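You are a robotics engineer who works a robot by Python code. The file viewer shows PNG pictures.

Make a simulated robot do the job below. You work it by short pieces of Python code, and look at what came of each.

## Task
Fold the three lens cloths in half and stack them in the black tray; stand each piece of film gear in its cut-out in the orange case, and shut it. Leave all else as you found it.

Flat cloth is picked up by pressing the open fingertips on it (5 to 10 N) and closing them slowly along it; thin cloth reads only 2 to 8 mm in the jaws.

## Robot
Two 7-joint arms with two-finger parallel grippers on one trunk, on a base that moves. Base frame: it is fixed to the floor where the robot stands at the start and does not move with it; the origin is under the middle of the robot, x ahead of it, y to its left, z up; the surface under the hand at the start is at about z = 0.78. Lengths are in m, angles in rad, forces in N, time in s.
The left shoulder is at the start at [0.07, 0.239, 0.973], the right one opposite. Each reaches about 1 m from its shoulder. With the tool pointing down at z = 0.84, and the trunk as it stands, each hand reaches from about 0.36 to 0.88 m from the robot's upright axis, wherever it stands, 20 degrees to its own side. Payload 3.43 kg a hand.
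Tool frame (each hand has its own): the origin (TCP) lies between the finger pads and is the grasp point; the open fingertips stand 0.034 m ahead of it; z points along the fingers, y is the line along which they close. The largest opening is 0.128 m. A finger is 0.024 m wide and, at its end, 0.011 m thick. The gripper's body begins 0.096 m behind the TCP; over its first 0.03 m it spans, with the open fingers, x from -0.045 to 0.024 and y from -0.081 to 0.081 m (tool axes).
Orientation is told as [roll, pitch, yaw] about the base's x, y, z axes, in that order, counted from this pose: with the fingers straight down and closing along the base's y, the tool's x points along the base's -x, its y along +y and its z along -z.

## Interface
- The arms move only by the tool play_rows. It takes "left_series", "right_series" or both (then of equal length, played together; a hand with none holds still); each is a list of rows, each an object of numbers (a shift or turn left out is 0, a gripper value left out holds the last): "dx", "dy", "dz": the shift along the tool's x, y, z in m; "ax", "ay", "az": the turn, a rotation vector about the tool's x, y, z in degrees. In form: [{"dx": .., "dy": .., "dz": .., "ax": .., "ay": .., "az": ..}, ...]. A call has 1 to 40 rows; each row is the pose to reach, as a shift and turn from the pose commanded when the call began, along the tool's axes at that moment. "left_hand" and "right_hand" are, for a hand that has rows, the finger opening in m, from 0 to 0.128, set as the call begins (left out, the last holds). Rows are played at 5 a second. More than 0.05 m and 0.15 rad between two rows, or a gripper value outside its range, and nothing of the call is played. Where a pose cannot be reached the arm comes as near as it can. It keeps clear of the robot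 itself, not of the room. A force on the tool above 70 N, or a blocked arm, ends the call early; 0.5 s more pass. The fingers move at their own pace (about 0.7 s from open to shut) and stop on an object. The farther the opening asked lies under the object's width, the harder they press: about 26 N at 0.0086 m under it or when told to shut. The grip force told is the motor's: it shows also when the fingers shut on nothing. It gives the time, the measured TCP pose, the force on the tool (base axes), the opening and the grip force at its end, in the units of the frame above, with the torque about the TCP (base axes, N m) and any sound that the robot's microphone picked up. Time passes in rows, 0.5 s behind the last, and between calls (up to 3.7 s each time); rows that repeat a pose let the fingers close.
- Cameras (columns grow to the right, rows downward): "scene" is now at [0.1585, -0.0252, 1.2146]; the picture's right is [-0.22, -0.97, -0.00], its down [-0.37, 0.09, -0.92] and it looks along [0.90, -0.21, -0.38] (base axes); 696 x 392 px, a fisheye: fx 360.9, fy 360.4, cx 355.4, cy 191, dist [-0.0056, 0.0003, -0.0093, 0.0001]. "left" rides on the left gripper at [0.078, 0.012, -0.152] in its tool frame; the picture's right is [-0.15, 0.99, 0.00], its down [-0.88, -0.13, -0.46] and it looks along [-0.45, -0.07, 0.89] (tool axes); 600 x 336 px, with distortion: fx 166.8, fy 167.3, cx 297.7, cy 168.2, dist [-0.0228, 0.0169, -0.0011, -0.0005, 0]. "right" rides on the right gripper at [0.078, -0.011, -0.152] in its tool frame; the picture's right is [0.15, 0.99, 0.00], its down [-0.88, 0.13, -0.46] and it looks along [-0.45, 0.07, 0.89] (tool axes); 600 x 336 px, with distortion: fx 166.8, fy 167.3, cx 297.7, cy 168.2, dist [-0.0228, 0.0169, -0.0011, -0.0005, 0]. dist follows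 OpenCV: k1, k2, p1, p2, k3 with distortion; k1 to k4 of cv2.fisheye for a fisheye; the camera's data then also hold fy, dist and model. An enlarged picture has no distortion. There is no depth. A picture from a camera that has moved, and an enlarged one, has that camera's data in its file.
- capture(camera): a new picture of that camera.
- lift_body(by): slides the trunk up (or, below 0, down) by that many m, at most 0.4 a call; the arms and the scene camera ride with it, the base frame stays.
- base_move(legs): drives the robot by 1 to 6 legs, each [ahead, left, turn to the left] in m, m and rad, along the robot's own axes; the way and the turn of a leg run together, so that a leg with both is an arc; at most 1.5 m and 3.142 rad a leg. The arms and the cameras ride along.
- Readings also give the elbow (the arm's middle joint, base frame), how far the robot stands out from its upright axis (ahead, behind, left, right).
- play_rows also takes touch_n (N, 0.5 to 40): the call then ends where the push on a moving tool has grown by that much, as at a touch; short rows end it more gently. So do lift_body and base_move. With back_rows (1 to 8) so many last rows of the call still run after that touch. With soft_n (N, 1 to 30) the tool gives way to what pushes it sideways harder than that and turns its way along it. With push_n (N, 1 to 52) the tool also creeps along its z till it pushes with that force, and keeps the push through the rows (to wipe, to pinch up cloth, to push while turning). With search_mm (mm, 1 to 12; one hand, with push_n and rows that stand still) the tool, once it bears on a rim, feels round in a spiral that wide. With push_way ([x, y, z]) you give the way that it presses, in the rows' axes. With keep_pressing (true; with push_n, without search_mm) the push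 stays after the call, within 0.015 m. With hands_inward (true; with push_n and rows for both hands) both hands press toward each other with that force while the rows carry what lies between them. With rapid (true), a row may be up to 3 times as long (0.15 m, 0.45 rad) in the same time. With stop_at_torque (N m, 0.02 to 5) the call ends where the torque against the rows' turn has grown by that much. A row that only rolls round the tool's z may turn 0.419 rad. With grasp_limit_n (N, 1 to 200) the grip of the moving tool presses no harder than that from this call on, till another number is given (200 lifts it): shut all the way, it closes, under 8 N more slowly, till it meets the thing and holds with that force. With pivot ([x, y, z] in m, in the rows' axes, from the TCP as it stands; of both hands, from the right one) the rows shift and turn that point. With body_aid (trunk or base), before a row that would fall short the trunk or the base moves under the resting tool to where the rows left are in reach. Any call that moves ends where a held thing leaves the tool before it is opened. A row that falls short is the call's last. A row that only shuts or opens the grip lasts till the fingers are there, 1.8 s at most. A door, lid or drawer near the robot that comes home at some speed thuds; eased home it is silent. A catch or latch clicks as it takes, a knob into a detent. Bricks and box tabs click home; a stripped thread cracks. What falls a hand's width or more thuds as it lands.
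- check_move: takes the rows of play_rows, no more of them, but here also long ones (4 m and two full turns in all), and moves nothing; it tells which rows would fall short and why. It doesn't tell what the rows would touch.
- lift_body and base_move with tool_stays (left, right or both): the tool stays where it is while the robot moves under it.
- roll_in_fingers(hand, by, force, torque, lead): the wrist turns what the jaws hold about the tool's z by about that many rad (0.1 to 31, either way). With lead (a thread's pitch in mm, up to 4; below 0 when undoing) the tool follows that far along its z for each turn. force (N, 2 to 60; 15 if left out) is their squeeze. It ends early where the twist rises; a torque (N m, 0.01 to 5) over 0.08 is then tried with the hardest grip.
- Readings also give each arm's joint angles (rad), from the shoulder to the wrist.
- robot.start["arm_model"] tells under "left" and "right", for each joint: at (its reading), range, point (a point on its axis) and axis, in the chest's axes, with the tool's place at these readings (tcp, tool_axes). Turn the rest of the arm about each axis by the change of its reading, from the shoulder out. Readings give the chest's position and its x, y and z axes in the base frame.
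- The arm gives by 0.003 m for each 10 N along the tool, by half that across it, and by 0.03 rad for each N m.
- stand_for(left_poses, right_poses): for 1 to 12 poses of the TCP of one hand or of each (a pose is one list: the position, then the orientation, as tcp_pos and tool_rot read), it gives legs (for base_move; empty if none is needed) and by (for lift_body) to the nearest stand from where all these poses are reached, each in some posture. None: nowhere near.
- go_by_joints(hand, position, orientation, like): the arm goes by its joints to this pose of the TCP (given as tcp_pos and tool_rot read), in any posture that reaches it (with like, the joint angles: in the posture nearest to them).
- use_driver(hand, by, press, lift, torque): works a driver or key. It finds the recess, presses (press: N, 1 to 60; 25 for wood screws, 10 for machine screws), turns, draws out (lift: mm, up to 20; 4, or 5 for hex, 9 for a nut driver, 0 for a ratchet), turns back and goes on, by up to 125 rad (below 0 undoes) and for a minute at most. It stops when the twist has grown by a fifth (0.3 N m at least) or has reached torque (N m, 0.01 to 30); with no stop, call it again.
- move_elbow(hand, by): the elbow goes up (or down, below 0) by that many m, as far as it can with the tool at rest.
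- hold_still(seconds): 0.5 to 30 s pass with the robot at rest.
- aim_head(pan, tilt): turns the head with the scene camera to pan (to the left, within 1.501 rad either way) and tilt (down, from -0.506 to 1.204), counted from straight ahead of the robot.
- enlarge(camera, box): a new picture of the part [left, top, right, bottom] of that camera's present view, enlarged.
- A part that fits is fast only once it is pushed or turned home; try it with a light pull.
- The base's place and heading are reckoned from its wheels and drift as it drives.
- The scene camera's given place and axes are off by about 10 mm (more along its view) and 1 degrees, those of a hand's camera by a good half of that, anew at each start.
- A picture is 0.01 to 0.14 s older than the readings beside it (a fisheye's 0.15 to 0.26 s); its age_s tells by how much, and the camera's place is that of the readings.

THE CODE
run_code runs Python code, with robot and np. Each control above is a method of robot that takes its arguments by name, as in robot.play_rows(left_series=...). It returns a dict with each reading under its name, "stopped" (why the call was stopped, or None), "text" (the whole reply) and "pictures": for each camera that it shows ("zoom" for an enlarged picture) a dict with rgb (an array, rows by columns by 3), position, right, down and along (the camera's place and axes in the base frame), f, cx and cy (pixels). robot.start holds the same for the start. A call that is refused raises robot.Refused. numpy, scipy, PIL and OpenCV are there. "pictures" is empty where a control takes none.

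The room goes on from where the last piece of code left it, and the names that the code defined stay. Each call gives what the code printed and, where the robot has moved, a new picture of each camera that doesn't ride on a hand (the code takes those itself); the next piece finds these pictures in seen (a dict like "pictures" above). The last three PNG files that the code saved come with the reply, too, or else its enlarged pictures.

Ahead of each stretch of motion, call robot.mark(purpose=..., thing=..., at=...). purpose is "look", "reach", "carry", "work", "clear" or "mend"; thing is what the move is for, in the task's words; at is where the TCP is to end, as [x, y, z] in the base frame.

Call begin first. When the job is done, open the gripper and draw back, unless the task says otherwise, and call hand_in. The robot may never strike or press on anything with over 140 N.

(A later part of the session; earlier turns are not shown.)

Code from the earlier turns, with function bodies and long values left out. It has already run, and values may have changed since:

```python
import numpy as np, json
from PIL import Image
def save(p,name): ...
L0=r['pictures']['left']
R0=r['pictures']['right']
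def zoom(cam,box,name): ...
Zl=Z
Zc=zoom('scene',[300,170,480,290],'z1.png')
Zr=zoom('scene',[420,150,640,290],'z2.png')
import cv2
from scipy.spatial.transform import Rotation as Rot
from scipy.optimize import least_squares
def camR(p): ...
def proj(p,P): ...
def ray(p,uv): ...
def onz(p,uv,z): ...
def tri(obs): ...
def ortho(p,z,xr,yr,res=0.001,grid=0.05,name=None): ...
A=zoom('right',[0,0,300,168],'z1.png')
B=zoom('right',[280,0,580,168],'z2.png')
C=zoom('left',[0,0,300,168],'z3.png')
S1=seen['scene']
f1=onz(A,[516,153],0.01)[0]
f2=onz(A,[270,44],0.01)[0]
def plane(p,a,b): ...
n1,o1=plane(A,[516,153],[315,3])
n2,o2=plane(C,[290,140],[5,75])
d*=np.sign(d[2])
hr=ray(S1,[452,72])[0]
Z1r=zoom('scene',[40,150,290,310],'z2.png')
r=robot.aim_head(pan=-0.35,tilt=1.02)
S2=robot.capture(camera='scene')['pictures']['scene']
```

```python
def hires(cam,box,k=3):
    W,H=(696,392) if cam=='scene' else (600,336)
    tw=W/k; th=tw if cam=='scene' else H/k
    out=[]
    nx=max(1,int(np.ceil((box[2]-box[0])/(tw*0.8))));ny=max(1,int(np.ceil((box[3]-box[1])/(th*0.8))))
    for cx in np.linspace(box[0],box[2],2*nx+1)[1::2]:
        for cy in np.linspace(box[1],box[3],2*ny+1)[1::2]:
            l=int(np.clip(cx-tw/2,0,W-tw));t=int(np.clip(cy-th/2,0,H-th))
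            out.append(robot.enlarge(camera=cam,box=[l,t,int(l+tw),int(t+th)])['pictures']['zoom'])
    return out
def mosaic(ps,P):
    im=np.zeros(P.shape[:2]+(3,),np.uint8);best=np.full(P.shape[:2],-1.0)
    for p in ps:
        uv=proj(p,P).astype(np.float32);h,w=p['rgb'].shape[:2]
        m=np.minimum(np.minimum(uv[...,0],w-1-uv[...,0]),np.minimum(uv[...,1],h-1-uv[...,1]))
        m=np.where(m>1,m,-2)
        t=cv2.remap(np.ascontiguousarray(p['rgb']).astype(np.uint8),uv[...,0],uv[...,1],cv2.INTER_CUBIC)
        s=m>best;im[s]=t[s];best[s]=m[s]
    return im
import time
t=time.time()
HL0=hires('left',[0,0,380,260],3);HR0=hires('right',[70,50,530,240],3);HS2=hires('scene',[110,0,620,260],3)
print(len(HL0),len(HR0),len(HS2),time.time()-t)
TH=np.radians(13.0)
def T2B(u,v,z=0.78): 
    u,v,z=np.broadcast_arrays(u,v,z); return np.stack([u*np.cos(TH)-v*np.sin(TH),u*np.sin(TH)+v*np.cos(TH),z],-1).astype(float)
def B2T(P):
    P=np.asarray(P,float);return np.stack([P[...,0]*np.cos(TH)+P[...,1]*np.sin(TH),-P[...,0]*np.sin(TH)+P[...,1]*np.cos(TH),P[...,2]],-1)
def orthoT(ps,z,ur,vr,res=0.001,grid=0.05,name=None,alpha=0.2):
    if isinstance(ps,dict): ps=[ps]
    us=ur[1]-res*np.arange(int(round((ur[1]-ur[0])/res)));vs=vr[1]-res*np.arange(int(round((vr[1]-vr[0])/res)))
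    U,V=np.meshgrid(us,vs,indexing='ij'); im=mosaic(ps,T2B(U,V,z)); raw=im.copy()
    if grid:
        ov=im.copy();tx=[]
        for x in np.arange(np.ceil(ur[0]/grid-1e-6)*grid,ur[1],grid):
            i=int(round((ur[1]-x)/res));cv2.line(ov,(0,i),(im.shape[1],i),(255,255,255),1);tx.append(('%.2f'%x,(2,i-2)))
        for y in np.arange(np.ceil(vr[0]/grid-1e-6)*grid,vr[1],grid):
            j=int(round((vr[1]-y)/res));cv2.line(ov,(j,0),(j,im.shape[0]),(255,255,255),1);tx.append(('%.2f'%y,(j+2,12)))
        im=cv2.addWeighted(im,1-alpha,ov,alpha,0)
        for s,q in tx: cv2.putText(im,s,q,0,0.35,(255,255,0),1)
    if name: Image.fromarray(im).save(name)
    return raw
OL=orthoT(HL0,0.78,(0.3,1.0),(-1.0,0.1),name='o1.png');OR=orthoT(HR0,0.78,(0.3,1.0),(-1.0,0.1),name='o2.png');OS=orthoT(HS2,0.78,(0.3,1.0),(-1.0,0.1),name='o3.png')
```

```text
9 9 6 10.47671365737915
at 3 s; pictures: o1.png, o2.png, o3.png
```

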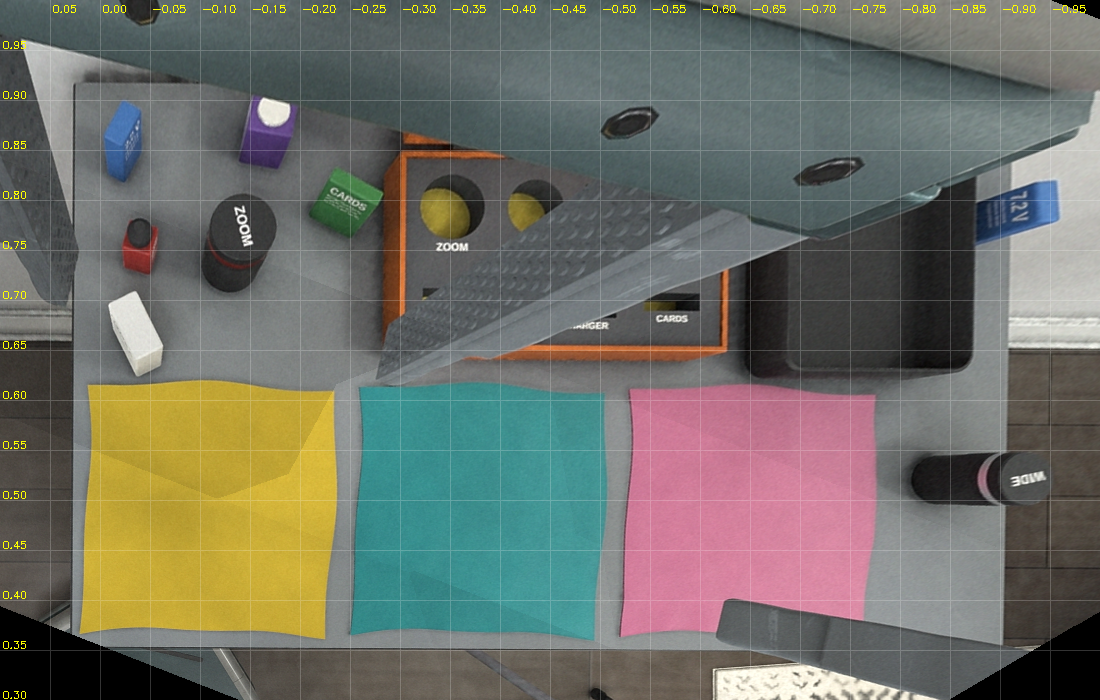

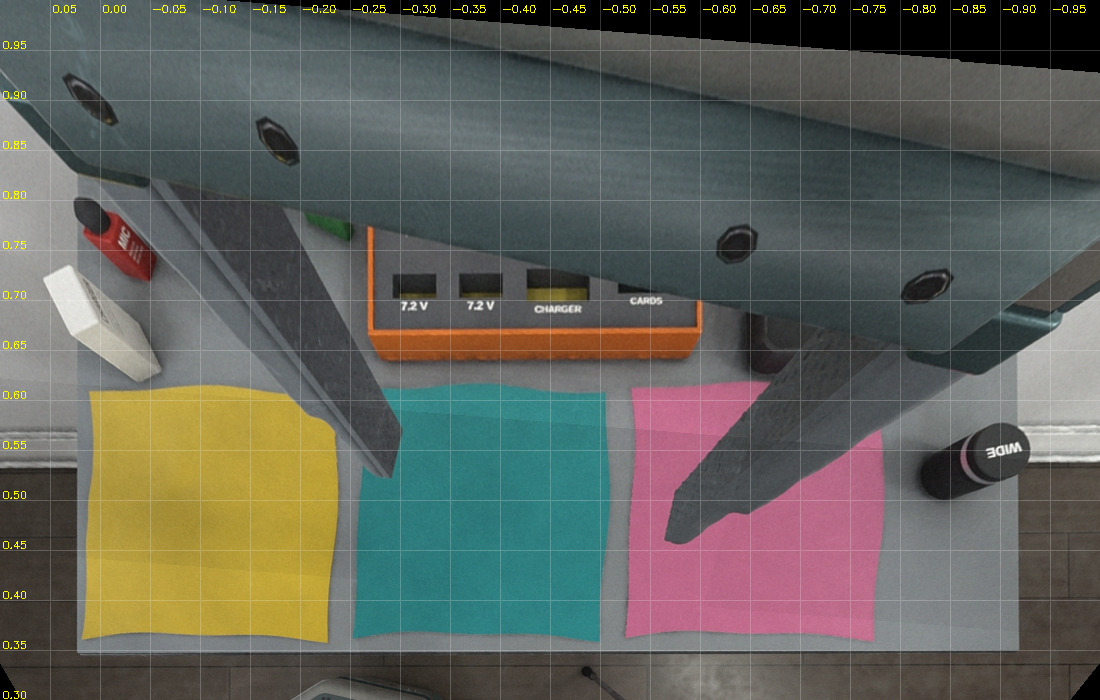

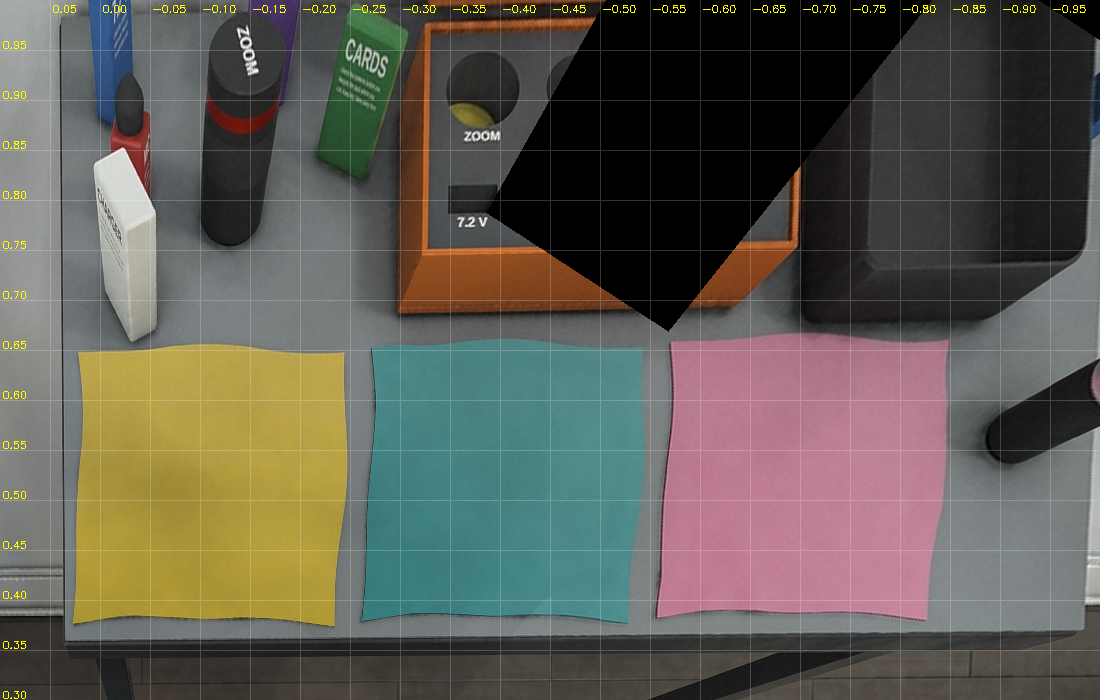

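```python
CAL={'scene':np.zeros(6),'left':np.zeros(6),'right':np.zeros(6)}
def corr(p,cam,c=None):
    c=CAL[cam] if c is None else c
    R=camR(p); q=dict(p); q['position']=np.asarray(p['position'])+R.T@c[:3]
    R2=Rot.from_rotvec(c[3:]).as_matrix().T@R
    q['right'],q['down'],q['along']=R2; return q
def corners(im,col):
    hsv=cv2.cvtColor(cv2.GaussianBlur(im,(3,3),0),cv2.COLOR_RGB2HSV).astype(int)
    h,s=hsv[...,0],hsv[...,1]
    m={'y':(h>18)&(h<32)&(s>90),'t':(h>80)&(h<98)&(s>60),'p':(h>155)&(h<176)&(s>45)}[col].astype(np.uint8)
    n,lab,st,_=cv2.connectedComponentsWithStats(m);k=1+np.argmax(st[1:,4]);I,J=np.nonzero(lab==k)
    return [(J[a],I[a]) for a in (np.argmin(I+J),np.argmin(I-J),np.argmax(I+J),np.argmax(I-J))]
obs=[]
def addo(name,cam,p,jv):  # ortho pixel
    P=T2B(1.0-jv[1]*0.001,0.1-jv[0]*0.001,0.78); obs.append((name,cam,p,proj(p,P)))
skip={('left','p',2),('right','y',1),('right','t',0),('right','p',1)}
for cam,im,p in(('left',OL,HL0[0]),('right',OR,HR0[0]),('scene',OS,HS2[0])):
    for c in 'ytp':
        cs=corners(im,c);print(cam,c,cs)
        for i,q in enumerate(cs):
            if (cam,c,i) not in skip:
                pp={'left':L0,'right':R0,'scene':S2}[cam]; pp=dict(pp)
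                for k in('position','right','down','along'): pp[k]=p[k]
                addo(c+str(i),cam,pp,q)
# zoomed scene observations
obs+= [('t0','scene',Zc,np.array([153,598.])),('t1','scene',Zc,np.array([571,467.])),('p0','scene',Zc,np.array([605,451.])),('y1','scene',Zc,np.array([106,621.])),
('p0','scene',Zr,np.array([95,416.])),('p1','scene',Zr,np.array([285,356.5])),('p2','scene',Zr,np.array([562,510.])),('p3','scene',Zr,np.array([348,618.])),('t2','scene',Zr,np.array([328,639.])),('t1','scene',Zr,np.array([77,425.])),
('p0','scene',Z1r,np.array([275,414.])),('p1','scene',Z1r,np.array([440,281.])),('p2','scene',Z1r,np.array([626,295.])),('p3','scene',Z1r,np.array([526,438.])),('t2','scene',Z1r,np.array([514,462.])),('t1','scene',Z1r,np.array([249,436.])),
('y0','scene',Zl,np.array([131,601.])),('y1','scene',Zl,np.array([654,437.]))]
names=sorted({o[0] for o in obs})
def angres(p,uv,X):
    d=ray(p,uv)[0];e=X-np.asarray(p['position']);e/=np.linalg.norm(e);return e-d
def unpack(x): return {'scene':x[:6],'left':x[6:12],'right':x[12:18]},x[18],{n:np.array([x[19+2*i],x[20+2*i],x[18]]) for i,n in enumerate(names)}
def f(x):
    C,z,P=unpack(x);r=[]
    for n,cam,p,uv in obs: r+=list(angres(corr(p,cam,C[cam]),uv,P[n])/0.002)
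    r+=list(C['scene']/np.array([.008,.008,.02,.012,.012,.012]))
    for c in('left','right'): r+=list(C[c]/np.array([.004,.004,.008,.007,.007,.007]))
    r.append((z-0.781)/0.005)
    return np.array(r)
x0=np.zeros(19+2*len(names));x0[18]=0.78
for i,n in enumerate(names):
    o=[o for o in obs if o[0]==n][0];x0[19+2*i:21+2*i]=onz(o[2],o[3],0.78)[0,:2]
s=least_squares(f,x0);C,z,P=unpack(s.x);print(C,z,np.abs(s.fun[:-19]).max(),np.sqrt(np.mean(s.fun[:-19]**2)))
for n in names: print(n,np.round(B2T(P[n]),4))
CAL.update(C); CP=P
orthoT([corr(Zr,'scene'),corr(Zc,'scene')],0.81,(0.45,1.0),(-1.0,-0.2),res=0.0008,name='o1.png');
orthoT([corr(Z1r,'scene')],0.81,(0.45,1.0),(-1.0,-0.2),res=0.0008,name='o2.png');
orthoT([corr(p,'left') for p in HL0],0.81,(0.45,1.0),(-1.0,-0.2),res=0.0008,name='o3.png');
```

```text
left y [(np.int64(88), np.int64(385)), (np.int64(333), np.int64(391)), (np.int64(324), np.int64(638)), (np.int64(80), np.int64(633))]
left t [(np.int64(360), np.int64(387)), (np.int64(603), np.int64(393)), (np.int64(594), np.int64(638)), (np.int64(350), np.int64(634))]
left p [(np.int64(630), np.int64(388)), (np.int64(874), np.int64(394)), (np.int64(863), np.int64(619)), (np.int64(619), np.int64(635))]
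right y [(np.int64(90), np.int64(392)), (np.int64(326), np.int64(422)), (np.int64(327), np.int64(642)), (np.int64(82), np.int64(638))]
right t [(np.int64(381), np.int64(389)), (np.int64(604), np.int64(392)), (np.int64(599), np.int64(641)), (np.int64(353), np.int64(638))]
right p [(np.int64(632), np.int64(387)), (np.int64(879), np.int64(429)), (np.int64(874), np.int64(639)), (np.int64(625), np.int64(636))]
scene y [(np.int64(80), np.int64(352)), (np.int64(343), np.int64(353)), (np.int64(333), np.int64(626)), (np.int64(73), np.int64(623))]
scene t [(np.int64(373), np.int64(347)), (np.int64(640), np.int64(347)), (np.int64(627), np.int64(622)), (np.int64(361), np.int64(620))]
scene p [(np.int64(672), np.int64(341)), (np.int64(947), np.int64(340)), (np.int64(926), np.int64(618)), (np.int64(655), np.int64(616))]
{'scene': array([ 0.00406842,  0.00606988,  0.01072942, -0.0231608 ,  0.00149981,
        0.00169353]), 'left': array([ 0.00208065, -0.00103049, -0.00857384,  0.00381706, -0.00101057,
       -0.00371388]), 'right': array([-0.00254324, -0.00365927, -0.00551729, -0.00032109,  0.00146047,
        0.00717422])} 0.778657228543816 1.3909039707608872 0.3788196712168058
p0 [ 0.6094 -0.5348  0.7787]
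p1 [ 0.6049 -0.7844  0.7787]
p2 [ 0.3533 -0.7761  0.7787]
p3 [ 0.3577 -0.5265  0.7787]
t0 [ 0.6098 -0.2598  0.7787]
t1 [ 0.605  -0.5069  0.7787]
t2 [ 0.3532 -0.5     0.7787]
t3 [ 0.3578 -0.251   0.7787]
y0 [0.6106 0.016  0.7787]
y1 [ 0.6056 -0.2329  0.7787]
y2 [ 0.3534 -0.2246  0.7787]
y3 [0.3584 0.0242 0.7787]
at 3 s; pictures: o1.png, o2.png, o3.png
```

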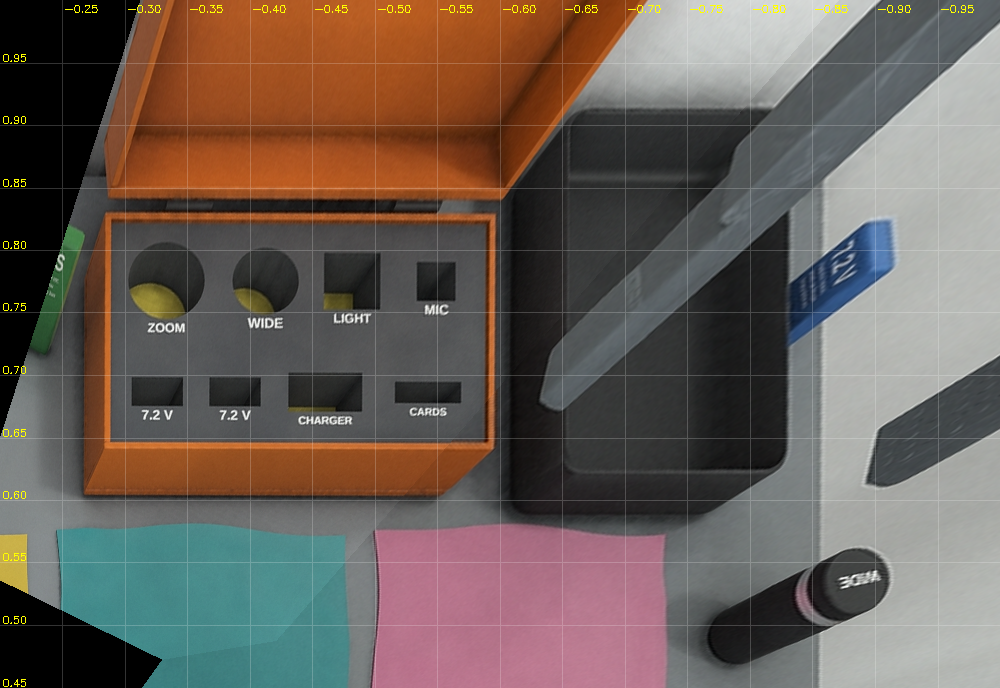

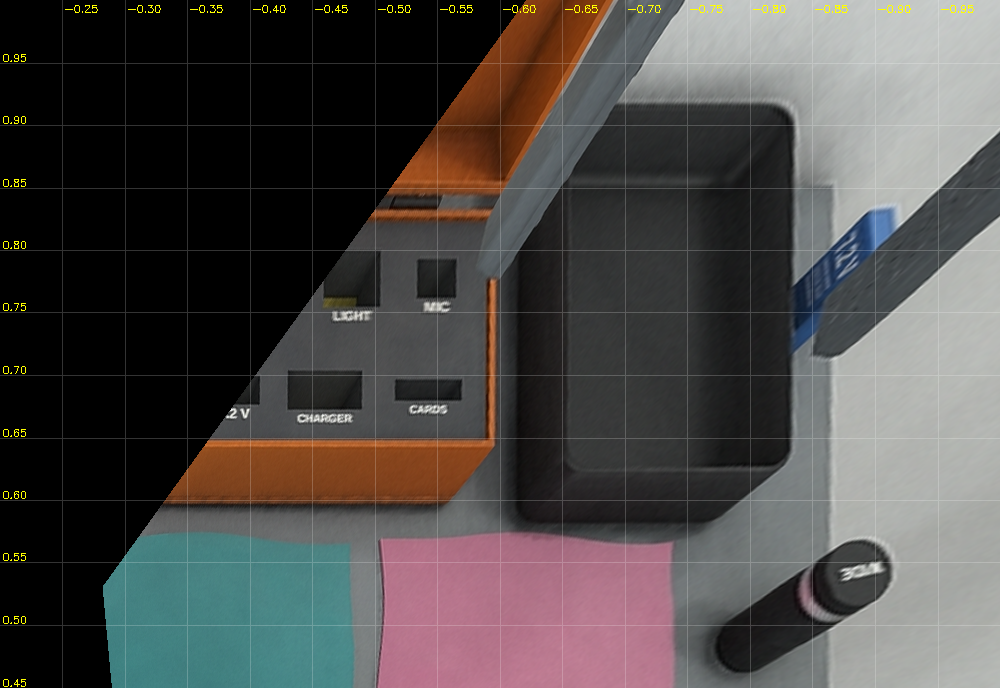

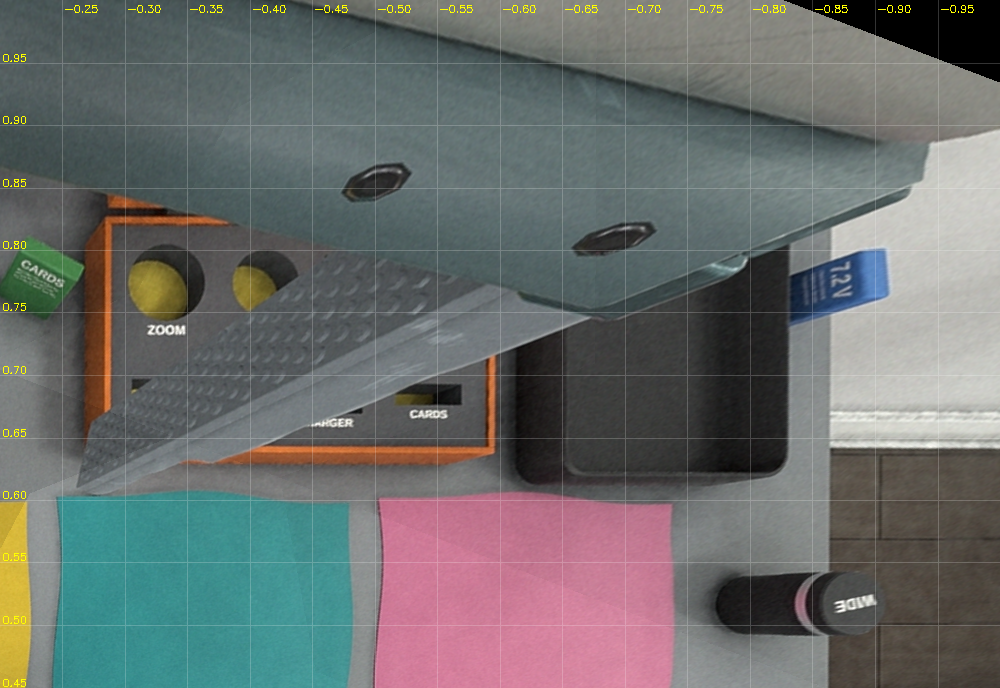

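```python
S2c=corr(S2,'scene');Bc=corr(B,'right');Ac=corr(A,'right');Cc=corr(C if isinstance(C,dict) and 'rgb' in C else HL0[0],'left');S1c=corr(S1,'scene')
Zb=zoom('scene',[220,200,540,392],'z1.png')
Zb2=zoom('right',[300,0,480,100],'z2.png')
print('F1',onz(Ac,[516,153],0.012),onz(S2c,[455,244],0.012), tri([(Ac,[516,153]),(S2c,[455,244])]))
print('TL',onz(S2c,[[291,323],[298,319]],0.0),'TR',onz(S2c,[494,190],0.0))
print('F2',tri([(Ac,[270,44]),(S2c,[608,218])]))
def Rtool(rpy): return Rot.from_euler('xyz',rpy).as_matrix()@np.diag([-1.,1,-1])
def rpy_of(R): return Rot.from_matrix(R@np.diag([-1.,1,-1])).as_euler('xyz')
AM=robot.start['arm_model']
def fk(side,q):
    m=AM[side];R=np.eye(3);t=np.zeros(3);pts=[]
    for i in range(7):
        p=np.array(m['point'][i]);a=np.array(m['axis'][i]);a/=np.linalg.norm(a)
        pts.append(R@p+t)
        Ri=Rot.from_rotvec(a*(q[i]-m['at'][i])).as_matrix()
        t=R@(p-Ri@p)+t;R=R@Ri
    return R@np.array(m['tcp'])+t,R@np.array(m['tool_axes']).T,np.array(pts)
for s_ in('left','right'):
    print(fk(s_,np.zeros(7)))
r=robot.check_move(right_series=[{'dx':0.05,'dy':0.3,'dz':0.2}]);print(r)
```

```text
F1 [[ 0.42061268 -0.51347379  0.012     ]] [[ 0.42329746 -0.5078997   0.012     ]] (array([ 0.42265507, -0.51216767,  0.0069282 ]), [array([0.6, 0.8]), array([0.8, 0.3])])
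TL [[0.36307441 0.09727288 0.        ]
 [0.36871268 0.0717968  0.        ]] TR [[ 0.56573414 -0.76550585  0.        ]]
F2 (array([ 0.25215368, -1.207218  ,  0.0103963 ]), [array([0.8, 0.7]), array([0.4, 0.1])])
(array([ 0.06988568,  0.23945897, -1.00074757]), array([[-1.00000333e+00,  1.56785410e-04,  3.40729285e-03],
       [ 1.64381426e-04,  1.00000321e+00, -9.73277639e-04],
       [-3.40536401e-03, -9.76100771e-04, -1.00000592e+00]]), array([[ 6.64000000e-02,  1.64400000e-01,  4.00000000e-04],
       [ 6.63888591e-02,  2.40500031e-01,  3.28174557e-04],
       [ 6.68609266e-02,  2.40406629e-01, -1.28192129e-01],
       [ 1.00581251e-01,  2.40101213e-01, -4.28009251e-01],
       [ 6.83174041e-02,  2.39955202e-01, -5.35827769e-01],
       [ 6.90947465e-02,  2.39718696e-01, -7.64746160e-01],
       [ 6.92291423e-02,  2.39664505e-01, -8.19746424e-01]]))
(array([ 0.07010188, -0.23968996, -1.0002268 ]), array([[-1.00001445e+00,  1.20070563e-04,  3.68647070e-03],
       [ 1.22992354e-04,  1.00000006e+00, -1.14475754e-03],
       [-3.68606212e-03, -1.14754860e-03, -1.00001428e+00]]), array([[ 6.64000000e-02, -1.62200000e-01,  8.00000000e-04],
       [ 6.64091375e-02, -2.38300033e-01,  8.70224088e-04],
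       [ 6.68747434e-02, -2.38519935e-01, -1.27662086e-01],
       [ 1.00644136e-01, -2.38836370e-01, -4.27448557e-01],
       [ 6.83739835e-02, -2.38988801e-01, -5.35298889e-01],
       [ 6.92117344e-02, -2.39235516e-01, -7.64223892e-01],
       [ 6.94110879e-02, -2.39381872e-01, -8.19224154e-01]]))
{'stopped': None, 'text': 'every row is in reach', 'every row is in reach': '', 'pictures': {}}
at 3 s; pictures: scene, z1.png, z2.png
```

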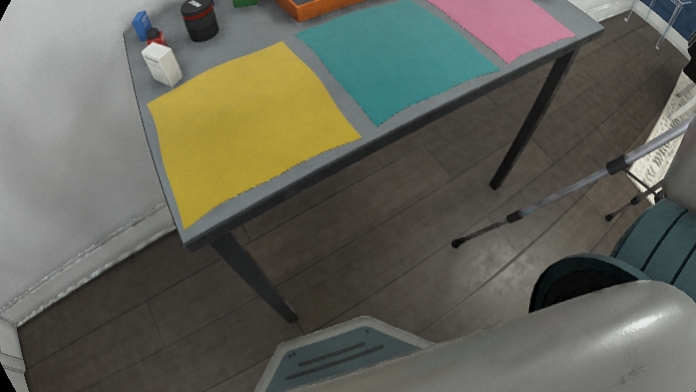

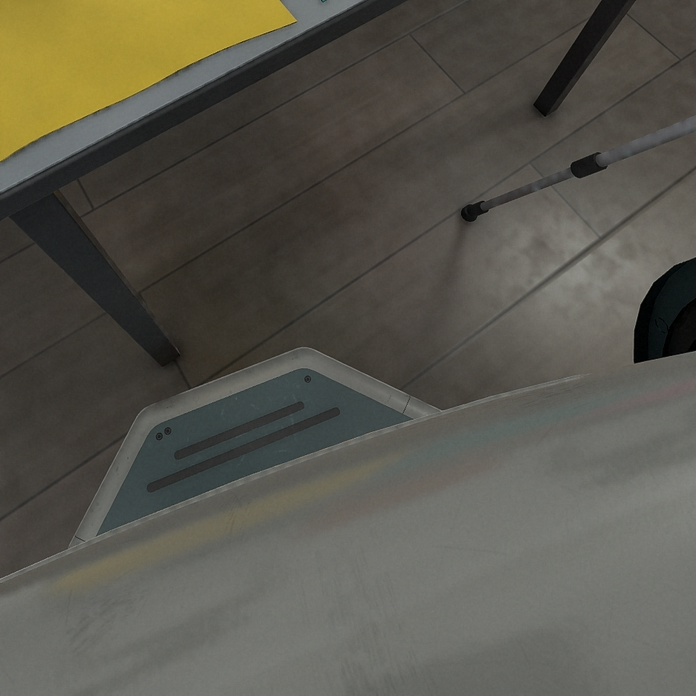

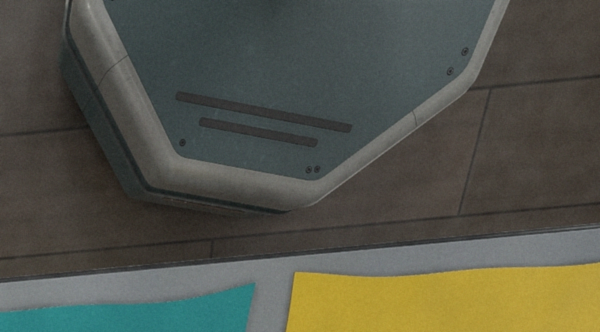

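```python
a=corr(Zb,'scene');b=corr(Zb2,'right')
X,e=tri([(a,[308,379]),(b,[183,143])]);print(X,e)
X2,e=tri([(a,[159,436]),(b,[317,169])]);print(X2,e)
zt=(X[2]+X2[2])/2
print(onz(b,[[146,190],[316,203],[470,90],[507,0],[66,27]],zt-0.02))
print(onz(b,[[133,198],[62,78]],0.03))
print(onz(a,[[305,347],[140,410]],zt-0.02))
n1,o1=plane(Ac,[516,153],[315,3]); n2,o2=plane(S2c,[455,244],[690,127])
d=np.cross(n1,n2);d/=np.linalg.norm(d);d*=np.sign(d[2]);print('leg dir',d)
F1=np.array([0.4227,-0.512,0.007])
for z in(0.3,0.8,1.0,1.1): print(F1+d*z/d[2])
hr=ray(S1c,[452,72])[0]
for t in (0.7,0.8,0.9): print(S1c['position']+hr*t)
def pose(u,v,z,yaw=0,tilt=0):
    R=Rot.from_euler('z',TH+np.radians(yaw)).as_matrix()@Rot.from_euler('y',-np.radians(tilt)).as_matrix()@np.diag([-1.,1,-1])
    return T2B(u,v,z),R
def pl(pr): return [float(x) for x in list(pr[0])+list(rpy_of(pr[1]))]
for tilt in(0,15,25):
    r=robot.stand_for(left_poses=[pl(pose(0.86,-0.80,0.82,0,tilt))],right_poses=[pl(pose(0.675,-0.80,0.82,0,tilt))]);print(tilt,r['text'])
```

```text
[ 0.22760637 -0.10114087  0.25841553] [array([-0.3, -0.1]), array([-0.1, -0.3])]
[0.2296237  0.09564037 0.25694807] [array([0.3, 0.2]), array([0.2, 0.3])]
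[[ 0.28496894 -0.13248282  0.2376818 ]
 [ 0.26483308  0.1195452   0.2376818 ]
 [ 0.11053861  0.27528508  0.2376818 ]
 [ 0.01866631  0.27431574  0.2376818 ]
 [ 0.12623718 -0.28358041  0.2376818 ]]
[[ 0.26936006 -0.10703306  0.03      ]
 [ 0.12413972 -0.26504606  0.03      ]]
[[ 0.26879929 -0.11390255  0.2376818 ]
 [ 0.27000195  0.11417319  0.2376818 ]]
leg dir [-0.23279336 -0.34039942  0.91100795]
[ 0.34603985 -0.62409543  0.307     ]
[ 0.21827293 -0.81092115  0.807     ]
[ 0.16716617 -0.88565143  1.007     ]
[ 0.14161278 -0.92301657  1.107     ]
[ 0.12265933 -0.80239929  1.1059196 ]
[ 0.12789444 -0.90139459  1.09278478]
[ 0.13312956 -1.0003899   1.07964996]
0 legs: [[0.825, -1.05, 0.0], [0.0, 0.0, 1.047]]
by: 0.0
15 legs: [[0.675, -1.125, 0.0], [0.0, 0.0, 1.047]]
by: 0.0
25 legs: [[0.6, -1.125, 0.0], [0.0, 0.0, 1.047]]
by: 0.0
at 3 s; pictures: scene
```

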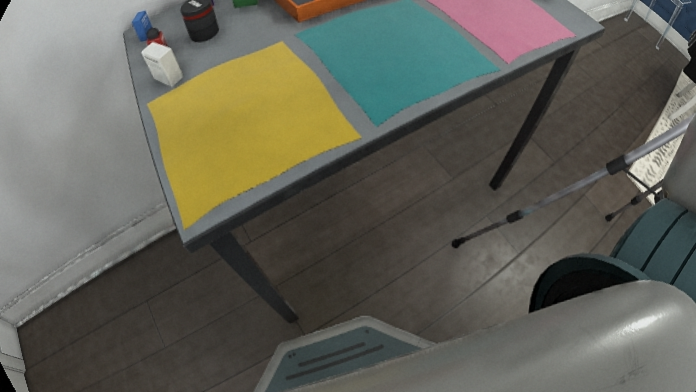

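```python
ST=robot.hold_still.__doc__
last=r0=robot.start
class St: pass
G=St(); G.r=dict(robot.start)
G.r.update({'left_tcp_pos':[0.5808,0.0555,1.1038],'right_tcp_pos':[0.5082,-0.3248,1.0384]})
def cur(side): return np.array(G.r[side+'_tcp_pos'],float),Rtool(G.r[side+'_tool_rot'])
def row(p0,R0,p,R):
    d=R0.T@(p-p0);a=np.degrees(Rot.from_matrix(R0.T@R).as_rotvec())
    return dict(zip(('dx','dy','dz','ax','ay','az'),[round(float(x),5) for x in list(d)+list(a)]))
def rz(a): return Rot.from_euler('z',a).as_matrix()
def emu(pr,stand,dz=0):
    R=rz(-stand[2]);return R@(pr[0]-np.array([stand[0],stand[1],dz])),R@pr[1]
def chk(Ls,Rs):
    kw={}
    if Ls: kw['left_series']=[row(*cur('left'),*p) for p in Ls]
    if Rs: kw['right_series']=[row(*cur('right'),*p) for p in Rs]
    return robot.check_move(**kw)['text']
def tip(u,v,z,yaw=0,tilt=0,side=0):
    R=rz(TH+np.radians(yaw))@Rot.from_euler('y',-np.radians(tilt)).as_matrix()@Rot.from_euler('x',np.radians(side)).as_matrix()@np.diag([-1.,1,-1])
    return T2B(u,v,z)-R[:,2]*0.034,R
def ik(side,p,R,q0,w=0.01,elb=None):
    lo,hi=np.array(AM[side]['range']).T
    def f(q):
        P,Rq,pts=fk(side,q)
        r=list((P-p)*10)+list(Rot.from_matrix(Rq@R.T).as_rotvec()*3)+list(w*(q-q0))
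        if elb is not None: r.append(0.3*(pts[3][2]-elb))
        return r
    s=least_squares(f,np.clip(q0,lo+1e-3,hi-1e-3),bounds=(lo,hi));P,Rq,pts=fk(side,s.x)
    return s.x,np.linalg.norm(P-p),pts
def torob(pr,stand,cz): 
    p,R=emu(pr,stand);return p-np.array([0.0036,0,cz]),R
def simu(side,seq,cz,q=None):
    q=np.array(G.r[side+'_joint angles']) if q is None else q
    for nm,pr,st in seq:
        q,e,pts=ik(side,*torob(pr,st,cz),q)
        el=rz(st[2])@pts[3]+np.array([st[0],st[1],cz])
        print(side,nm,np.round(q,2),'err %.3f'%e,'elbow',np.round(el,2))
W=(0.18,-0.22,np.radians(-45));W0=(0.04,-0.2,np.radians(-45));O=(0,0,0)
for side,u,ut in(('left',0.578,0.862),('right',0.386,0.672)):
    simu(side,[('y',tip(u,-0.104,0.78),O),('yup',tip(u,-0.104,0.97),O),('mid',tip(u,-0.45,0.97),W0),('pre',tip(u,-0.68,0.97,0,10),W),('tray',tip(ut,-0.68,0.9,0,18),W),('lay',tip(ut,-0.805,0.79,0,18),W),('pink',tip(u,-0.655,0.78),W),('teal',tip(u,-0.38,0.78),W0)],1.05)
print(chk([tip(0.578,-0.104,0.78)],[tip(0.386,-0.104,0.78)]))
for tl in (10,15,20,25):
  seq=[(-0.104,0.97,0,O,0),(-0.45,0.97,0,W0,0),(-0.68,0.97,10,W,0),(-0.68,0.9,tl,W,1),(-0.805,0.79,tl,W,1)]
  print(tl,chk([emu(tip(0.578+0.284*k,v,z,0,t),st,0.08) for v,z,t,st,k in seq],[emu(tip(0.386+0.284*k,v,z,0,t),st,0.08) for v,z,t,st,k in seq]))
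```

```text
left y [ 1.97  0.22 -2.16  1.7   1.95 -1.07  1.49] err 0.000 elbow [0.46 0.31 1.2 ]
left yup [ 2.2   0.25 -1.99  1.58  2.19 -1.37  1.36] err 0.000 elbow [0.42 0.32 1.29]
left mid [ 2.47  0.95 -2.27  1.9   2.05 -1.51  1.77] err 0.000 elbow [0.62 0.03 1.25]
left pre [ 2.31  0.4  -2.16  1.72  2.07 -1.37  2.07] err 0.000 elbow [ 0.72 -0.21  1.31]
left tray [ 2.12  0.57 -2.35  1.3   1.83 -1.29  1.57] err 0.000 elbow [ 0.78 -0.18  1.23]
left lay [ 1.76  0.26 -2.28  0.69  1.89 -1.25  1.38] err 0.000 elbow [ 0.75 -0.33  1.11]
left pink [ 2.05  0.5  -2.27  1.86  1.89 -1.04  2.14] err 0.000 elbow [ 0.78 -0.22  1.21]
left teal [ 2.29  1.16 -2.47  2.18  1.67 -1.25  1.89] err 0.000 elbow [0.64 0.08 1.15]
right y [ 1.97  0.23 -1.99  2.25 -1.44  1.08 -1.47] err 0.000 elbow [ 0.46 -0.31  1.2 ]
right yup [ 2.2   0.33 -1.7   2.11 -1.    1.36 -1.69] err 0.000 elbow [ 0.4  -0.35  1.29]
right mid [ 2.08 -0.17 -1.58  1.57 -1.07  1.48 -2.44] err 0.000 elbow [ 0.25 -0.6   1.25]
right pre [ 2.02  0.41 -1.59  1.97 -1.22  1.41 -2.6 ] err 0.000 elbow [ 0.22 -0.79  1.23]
right tray [ 1.82 -0.14 -1.67  1.15 -1.37  1.25 -2.87] err 0.000 elbow [ 0.41 -0.66  1.15]
right lay [ 1.6  -0.06 -1.66  1.03 -1.57  1.17 -3.  ] err 0.016 elbow [ 0.4  -0.7   1.06]
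right pink [ 1.75  0.27 -1.79  1.99 -1.47  1.35 -2.46] err 0.000 elbow [ 0.29 -0.79  1.12]
right teal [ 1.75 -0.31 -1.71  1.7  -1.42  1.35 -2.16] err 0.000 elbow [ 0.31 -0.58  1.12]
every row is in reach
10 right hand would fall short: row 5 (row 5: joint 7 at its end (1 is at the shoulder); short by 0.131 m and 0.0 rad; another posture of the arm reaches the last pose; with body_aid the robot looks for a place from which the rows are in reach)
15 right hand would fall short: row 5 (row 5: joint 7 at its end (1 is at the shoulder); short by 0.092 m and 0.0 rad; another posture of the arm reaches the last pose; with body_aid the robot looks for a place from which the rows are in reach)
20 right hand would fall short: row 5 (row 5: joint 7 at its end (1 is at the shoulder); short by 0.059 m and 0.0 rad; another posture of the arm reaches the last pose; with body_aid the robot looks for a place from which the rows are in reach)
25 right hand would fall short: row 5 (row 5: joint 7 at its end (1 is at the shoulder); short by 0.034 m and 0.0 rad; another posture of the arm reaches the last pose; with body_aid the robot looks for a place from which the rows are in reach)
at 3 s; pictures: scene
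```

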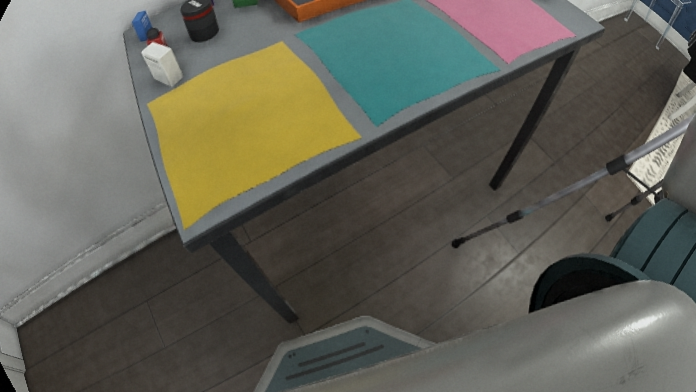

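```python
for tilt in(0,15,25):
    r=robot.stand_for(left_poses=[pl(pose(0.86,-0.80,0.82,0,tilt))]);print('L',tilt,r['text'].replace('\n',' '))
    r=robot.stand_for(right_poses=[pl(pose(0.675,-0.80,0.82,0,tilt))]);print('R',tilt,r['text'].replace('\n',' '))
for u,v in((0.8,-0.6),(0.85,-0.5),(0.85,-0.4),(0.76,-0.87),(0.9,-0.3)):
    r=robot.stand_for(right_poses=[pl(pose(u,v,0.82,0,0))]);print('R',u,v,r['text'].replace('\n',' '))
for W in((0.18,-0.22,np.radians(-45)),(0.19,-0.22,np.radians(-40))):
 for tl in (15,20,25):
  for yw in(-10,-15,-20):
    seq=[(-0.104,0.97,0,O,0),(-0.45,0.97,0,W0,0),(-0.68,0.97,10,W,0.5),(-0.68,0.9,tl,W,1),(-0.805,0.79,tl,W,1)]
    print(round(np.degrees(W[2])),tl,yw,chk([emu(tip(0.578+0.284*k,v,z,0,t),st,0.1) for v,z,t,st,k in seq],[emu(tip(0.386+0.284*k,v,z,yw*k,t),st,0.1) for v,z,t,st,k in seq])[:130])
```

```text
L 0 legs: [[0.225, -0.225, 0.0], [0.0, 0.0, -1.571]] by: 0.1
R 0 legs: [[0.225, -0.225, 0.0]] by: 0.1
L 15 legs: [[0.15, -0.3, 0.0], [0.0, 0.0, -1.571]] by: 0.0
R 15 legs: [[0.15, -0.225, 0.0]] by: 0.0
L 25 legs: [[0.15, -0.225, 0.0], [0.0, 0.0, -1.571]] by: 0.0
R 25 legs: [[0.15, -0.225, 0.0]] by: 0.0
R 0.8 -0.6 legs: [[0.225, -0.225, 0.0], [0.0, 0.0, 0.262]] by: 0.0
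R 0.85 -0.5 legs: [[0.225, -0.225, 0.0], [0.0, 0.0, 0.262]] by: 0.0
R 0.85 -0.4 legs: [[0.225, -0.225, 0.0], [0.0, 0.0, 0.262]] by: 0.0
R 0.76 -0.87 legs: [[0.225, -0.225, 0.0], [0.0, 0.0, 0.524]] by: 0.1
R 0.9 -0.3 legs: [[0.375, 0.45, 0.0]] by: 0.0
-45 15 -10 every row is in reach
-45 15 -15 every row is in reach
-45 15 -20 every row is in reach
-45 20 -10 every row is in reach
-45 20 -15 every row is in reach
-45 20 -20 every row is in reach
-45 25 -10 every row is in reach
-45 25 -15 every row is in reach
-45 25 -20 every row is in reach
-40 15 -10 every row is in reach
-40 15 -15 every row is in reach
-40 15 -20 every row is in reach
-40 20 -10 every row is in reach
-40 20 -15 every row is in reach
-40 20 -20 every row is in reach
-40 25 -10 every row is in reach
-40 25 -15 every row is in reach
-40 25 -20 every row is in reach
at 3 s; pictures: scene
```

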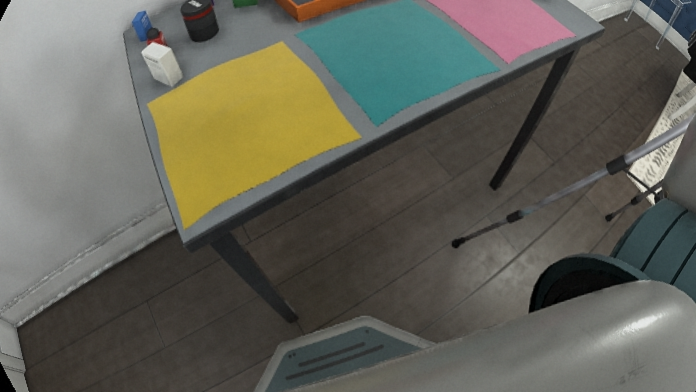

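```python
from scipy.spatial.transform import Slerp
from scipy.ndimage import gaussian_filter1d
def upd(r,show=True):
    for k,v in r.items():
        if k not in('pictures','text'): G.r[k]=v
    if show:
        print('stopped:',r.get('stopped'),'clock',r.get('clock'),'base',r.get('robot x, y, heading'),'chest z',r['chest position'][2])
        for s in('left','right'):
            p,R=cur(s);print(' ',s,'tcpT',np.round(B2T(p),4),'tipT',np.round(B2T(p+R[:,2]*0.034),4),'rpy',np.round(np.degrees(G.r[s+'_tool_rot'])-[0,0,np.degrees(TH)],1),'F',G.r[s+'_wrist_force'],'w',G.r[s+'_width'],'g',G.r[s+'_gripper_force'],'elb',G.r[s+'_elbow'],'q',G.r[s+'_joint angles'])
        ex=[l for l in r['text'].split('\n') if not any(l.startswith(k) for k in('clock','left_','right_','trunk travel','robot x','stands out','chest','head pan'))]
        if ex: print('  ',ex)
    return r
def dense(p0,R0,wps,smooth=0.03,N=400):
    P=[p0]+[w[0] for w in wps];Rs=Rot.from_matrix(np.array([R0]+[w[1] for w in wps]))
    seg=[max(np.linalg.norm(P[i+1]-P[i]),(Rs[i].inv()*Rs[i+1]).magnitude()/3,1e-5) for i in range(len(P)-1)]
    s=np.r_[0,np.cumsum(seg)];t=np.linspace(0,s[-1],N)
    X=np.stack([np.interp(t,s,np.array(P)[:,k]) for k in range(3)],1)
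    rv=(Rs[0].inv()*Slerp(s,Rs)(t)).as_rotvec()
    if smooth and len(wps)>1:
        sg=min(smooth/s[-1]*N,N/8)
        def sm(A):
            E=np.vstack([2*A[0]-A[:0:-1],A,2*A[-1]-A[-2::-1]]);return gaussian_filter1d(E,sg,axis=0)[N-1:2*N-1]
        X=sm(X);rv=sm(rv)
    return X,(Rs[0]*Rot.from_rotvec(rv)).as_matrix(),s[-1]
def ease(n,a=0.25):
    t=np.linspace(0,1,2001);v=np.minimum(1,np.minimum(t,1-t)/a);v=np.sin(v*np.pi/2)+0.08;c=np.cumsum(v);c=(c-c[0])/(c[-1]-c[0])
    return np.interp(np.arange(1,n+1)/n,t,c)
def mk(L=None,R=None,speed=0.17,n=None,smooth=0.02,hold=0):
    D={s:dense(*cur(s),w,smooth) for s,w in(('left',L),('right',R)) if w}
    ln=max(d[2] for d in D.values())
    if n is None: n=int(np.clip(np.ceil(ln/speed*5),2,40-hold))
    kw={}
    for s,(X,Rm,_) in D.items():
        idx=np.round(ease(n)*(len(X)-1)).astype(int);p0,R0=cur(s)
        rows=[row(p0,R0,X[i],Rm[i]) for i in idx];kw[s+'_series']=rows+[rows[-1]]*hold
    return kw
def go(L=None,R=None,speed=0.17,n=None,smooth=0.02,hold=0,check=True,show=True,**k):
    kw=mk(L,R,speed,n,smooth,hold)
    if check:
        t=robot.check_move(**kw)['text']
        if t!='every row is in reach': print('NOT PLAYED:',t);return None
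    return upd(robot.play_rows(**kw,**k),show)
def cap(cam): return corr(robot.capture(camera=cam)['pictures'][cam],cam)
def hi(cam,box,k=3): return [corr(p,cam) for p in hires(cam,box,k)]
def zc(cam,box,name=None):
    Z=robot.enlarge(camera=cam,box=[int(b) for b in box])['pictures']['zoom']
    if name: save(Z,name)
    return corr(Z,cam)
def cmask(im,col):
    hsv=cv2.cvtColor(cv2.GaussianBlur(im,(3,3),0),cv2.COLOR_RGB2HSV).astype(int);h,s=hsv[...,0],hsv[...,1]
    m={'y':(h>18)&(h<32)&(s>90),'t':(h>80)&(h<98)&(s>60),'p':(h>155)&(h<176)&(s>45)}[col].astype(np.uint8)
    n,lab,st,_=cv2.connectedComponentsWithStats(m);return lab==1+np.argmax(st[1:,4])
im=orthoT([corr(p,'scene') for p in HS2],0.7787,(0.3,1.0),(-1.0,0.1))
MID={}
for c in 'ytp':
    m=cmask(im,c);I,J=np.nonzero(m);vc=0.1-J.mean()*0.001;col=m[:,int(J.mean())].nonzero()[0]
    uc=1-col.mean()*0.001
    vs=[0.1-J[np.abs(1-I*0.001-(uc+d))<0.03].mean()*0.001 for d in(0.085,-0.085)]
    MID[c]=((uc+0.095,vs[0]),(uc-0.095,vs[1]));print(c,1-I.mean()*.001,vc,1-col[[0,-1]]*.001,MID[c])
(ul,vl),(ur,vr)=MID['y']
robot.mark(purpose='look',thing='yellow lens cloth',at=list(cur('left')[0]))
upd(robot.aim_head(pan=0.05,tilt=0.75),False)
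robot.mark(purpose='reach',thing='yellow lens cloth',at=[float(x) for x in tip(ul,vl,0.78)[0]])
go(L=[tip(ul,vl,0.88,-2),tip(ul,vl,0.797,-2)],R=[tip(ur,vr-0.02,0.88,-2),tip(ur,vr,0.797,-2)],left_hand=0.04,right_hand=0.04)
save(cap('left'),'l.png');save(cap('right'),'r.png')
```

```text
y 0.485620127445216 -0.1066834368891926 [0.616 0.361] ((np.float64(0.5834999999999999), np.float64(-0.10921508417508416)), (np.float64(0.39349999999999996), np.float64(-0.10271919463087248)))
t 0.48534518476154165 -0.3819072061767229 [0.615 0.36 ] ((np.float64(0.5825), np.float64(-0.3844654337592468)), (np.float64(0.39250000000000007), np.float64(-0.37793582349785404)))
p 0.4855329447261584 -0.6573475032778857 [0.617 0.36 ] ((np.float64(0.5834999999999999), np.float64(-0.6600323721799493)), (np.float64(0.39349999999999996), np.float64(-0.6528137497492142)))
stopped: None clock 8.4 base [-0.0012, 0.0002, -0.004] chest z 0.9725
  left tcpT [ 0.5826 -0.1084  0.8313] tipT [ 0.5826 -0.1084  0.7973] rpy [ 0.   0.1 -2.2] F [0.6, 0.2, -0.1] w 0.0397 g 0.0 elb [0.439, 0.307, 1.182] q [2.128, 0.223, -2.112, 1.658, 2.119, -1.18, 1.361]
  right tcpT [ 0.3933 -0.102   0.8319] tipT [ 0.3933 -0.1021  0.7979] rpy [-0.2  0.1 -2.1] F [0.0, 0.4, 0.7] w 0.0397 g 0.1 elb [0.396, -0.299, 1.246] q [2.304, 0.206, -2.051, 2.194, -1.066, 0.977, -1.681]
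   ["left joints allow a turn about the tool's z of: [4.538, -1.92]", "right joints allow a turn about the tool's z of: [5.585, -1.396]"]
at 8 s; pictures: scene, l.png, r.png
```

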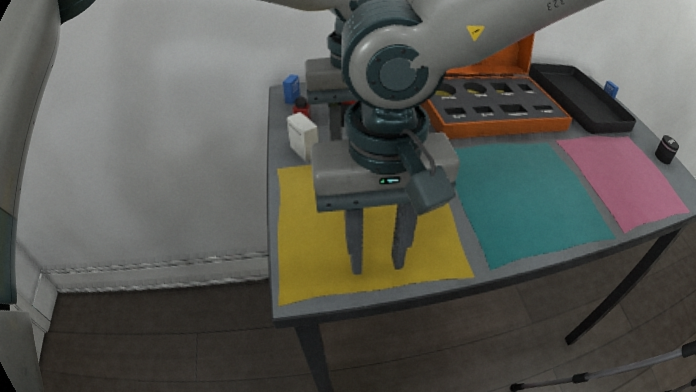

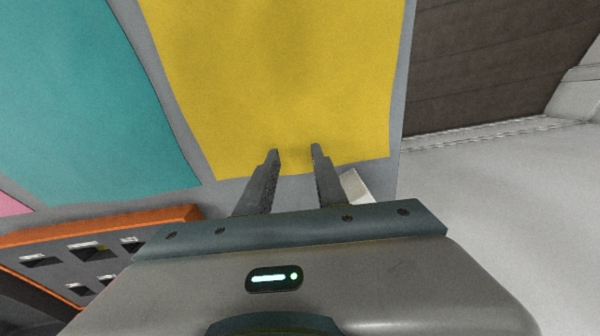

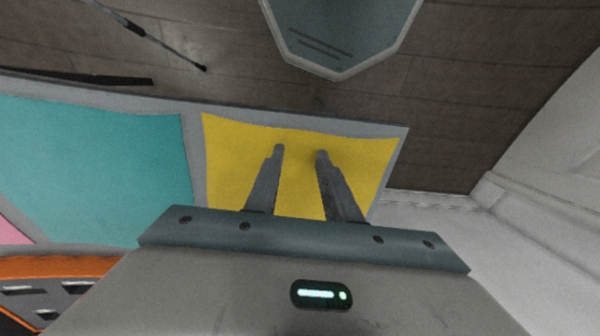

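```python
HLa=hires('left',[0,0,420,260],3);HRa=hires('right',[0,90,420,300],3);HSa=hires('scene',[260,20,696,330],3)
for H,c,n in((HLa,'left','o1.png'),(HRa,'right','o2.png'),(HSa,'scene','o3.png')):
    im=orthoT([corr(p,c) for p in H],0.7787,(0.3,1.0),(-1.0,0.1),name=n)
    print(c,[(round(1-q[1]*.001,3),round(0.1-q[0]*.001,3)) for q in corners(im,'y')])
```

```text
left [(np.float64(0.611), np.float64(0.017)), (np.float64(0.606), np.float64(-0.234)), (np.float64(0.404), np.float64(-0.228)), (np.float64(0.449), np.float64(0.021))]
right [(np.float64(0.493), np.float64(0.017)), (np.float64(0.501), np.float64(-0.237)), (np.float64(0.354), np.float64(-0.226)), (np.float64(0.359), np.float64(0.024))]
scene [(np.float64(0.612), np.float64(0.013)), (np.float64(0.486), np.float64(-0.237)), (np.float64(0.355), np.float64(-0.227)), (np.float64(0.359), np.float64(0.022))]
at 8 s; pictures: o1.png, o2.png, o3.png
```

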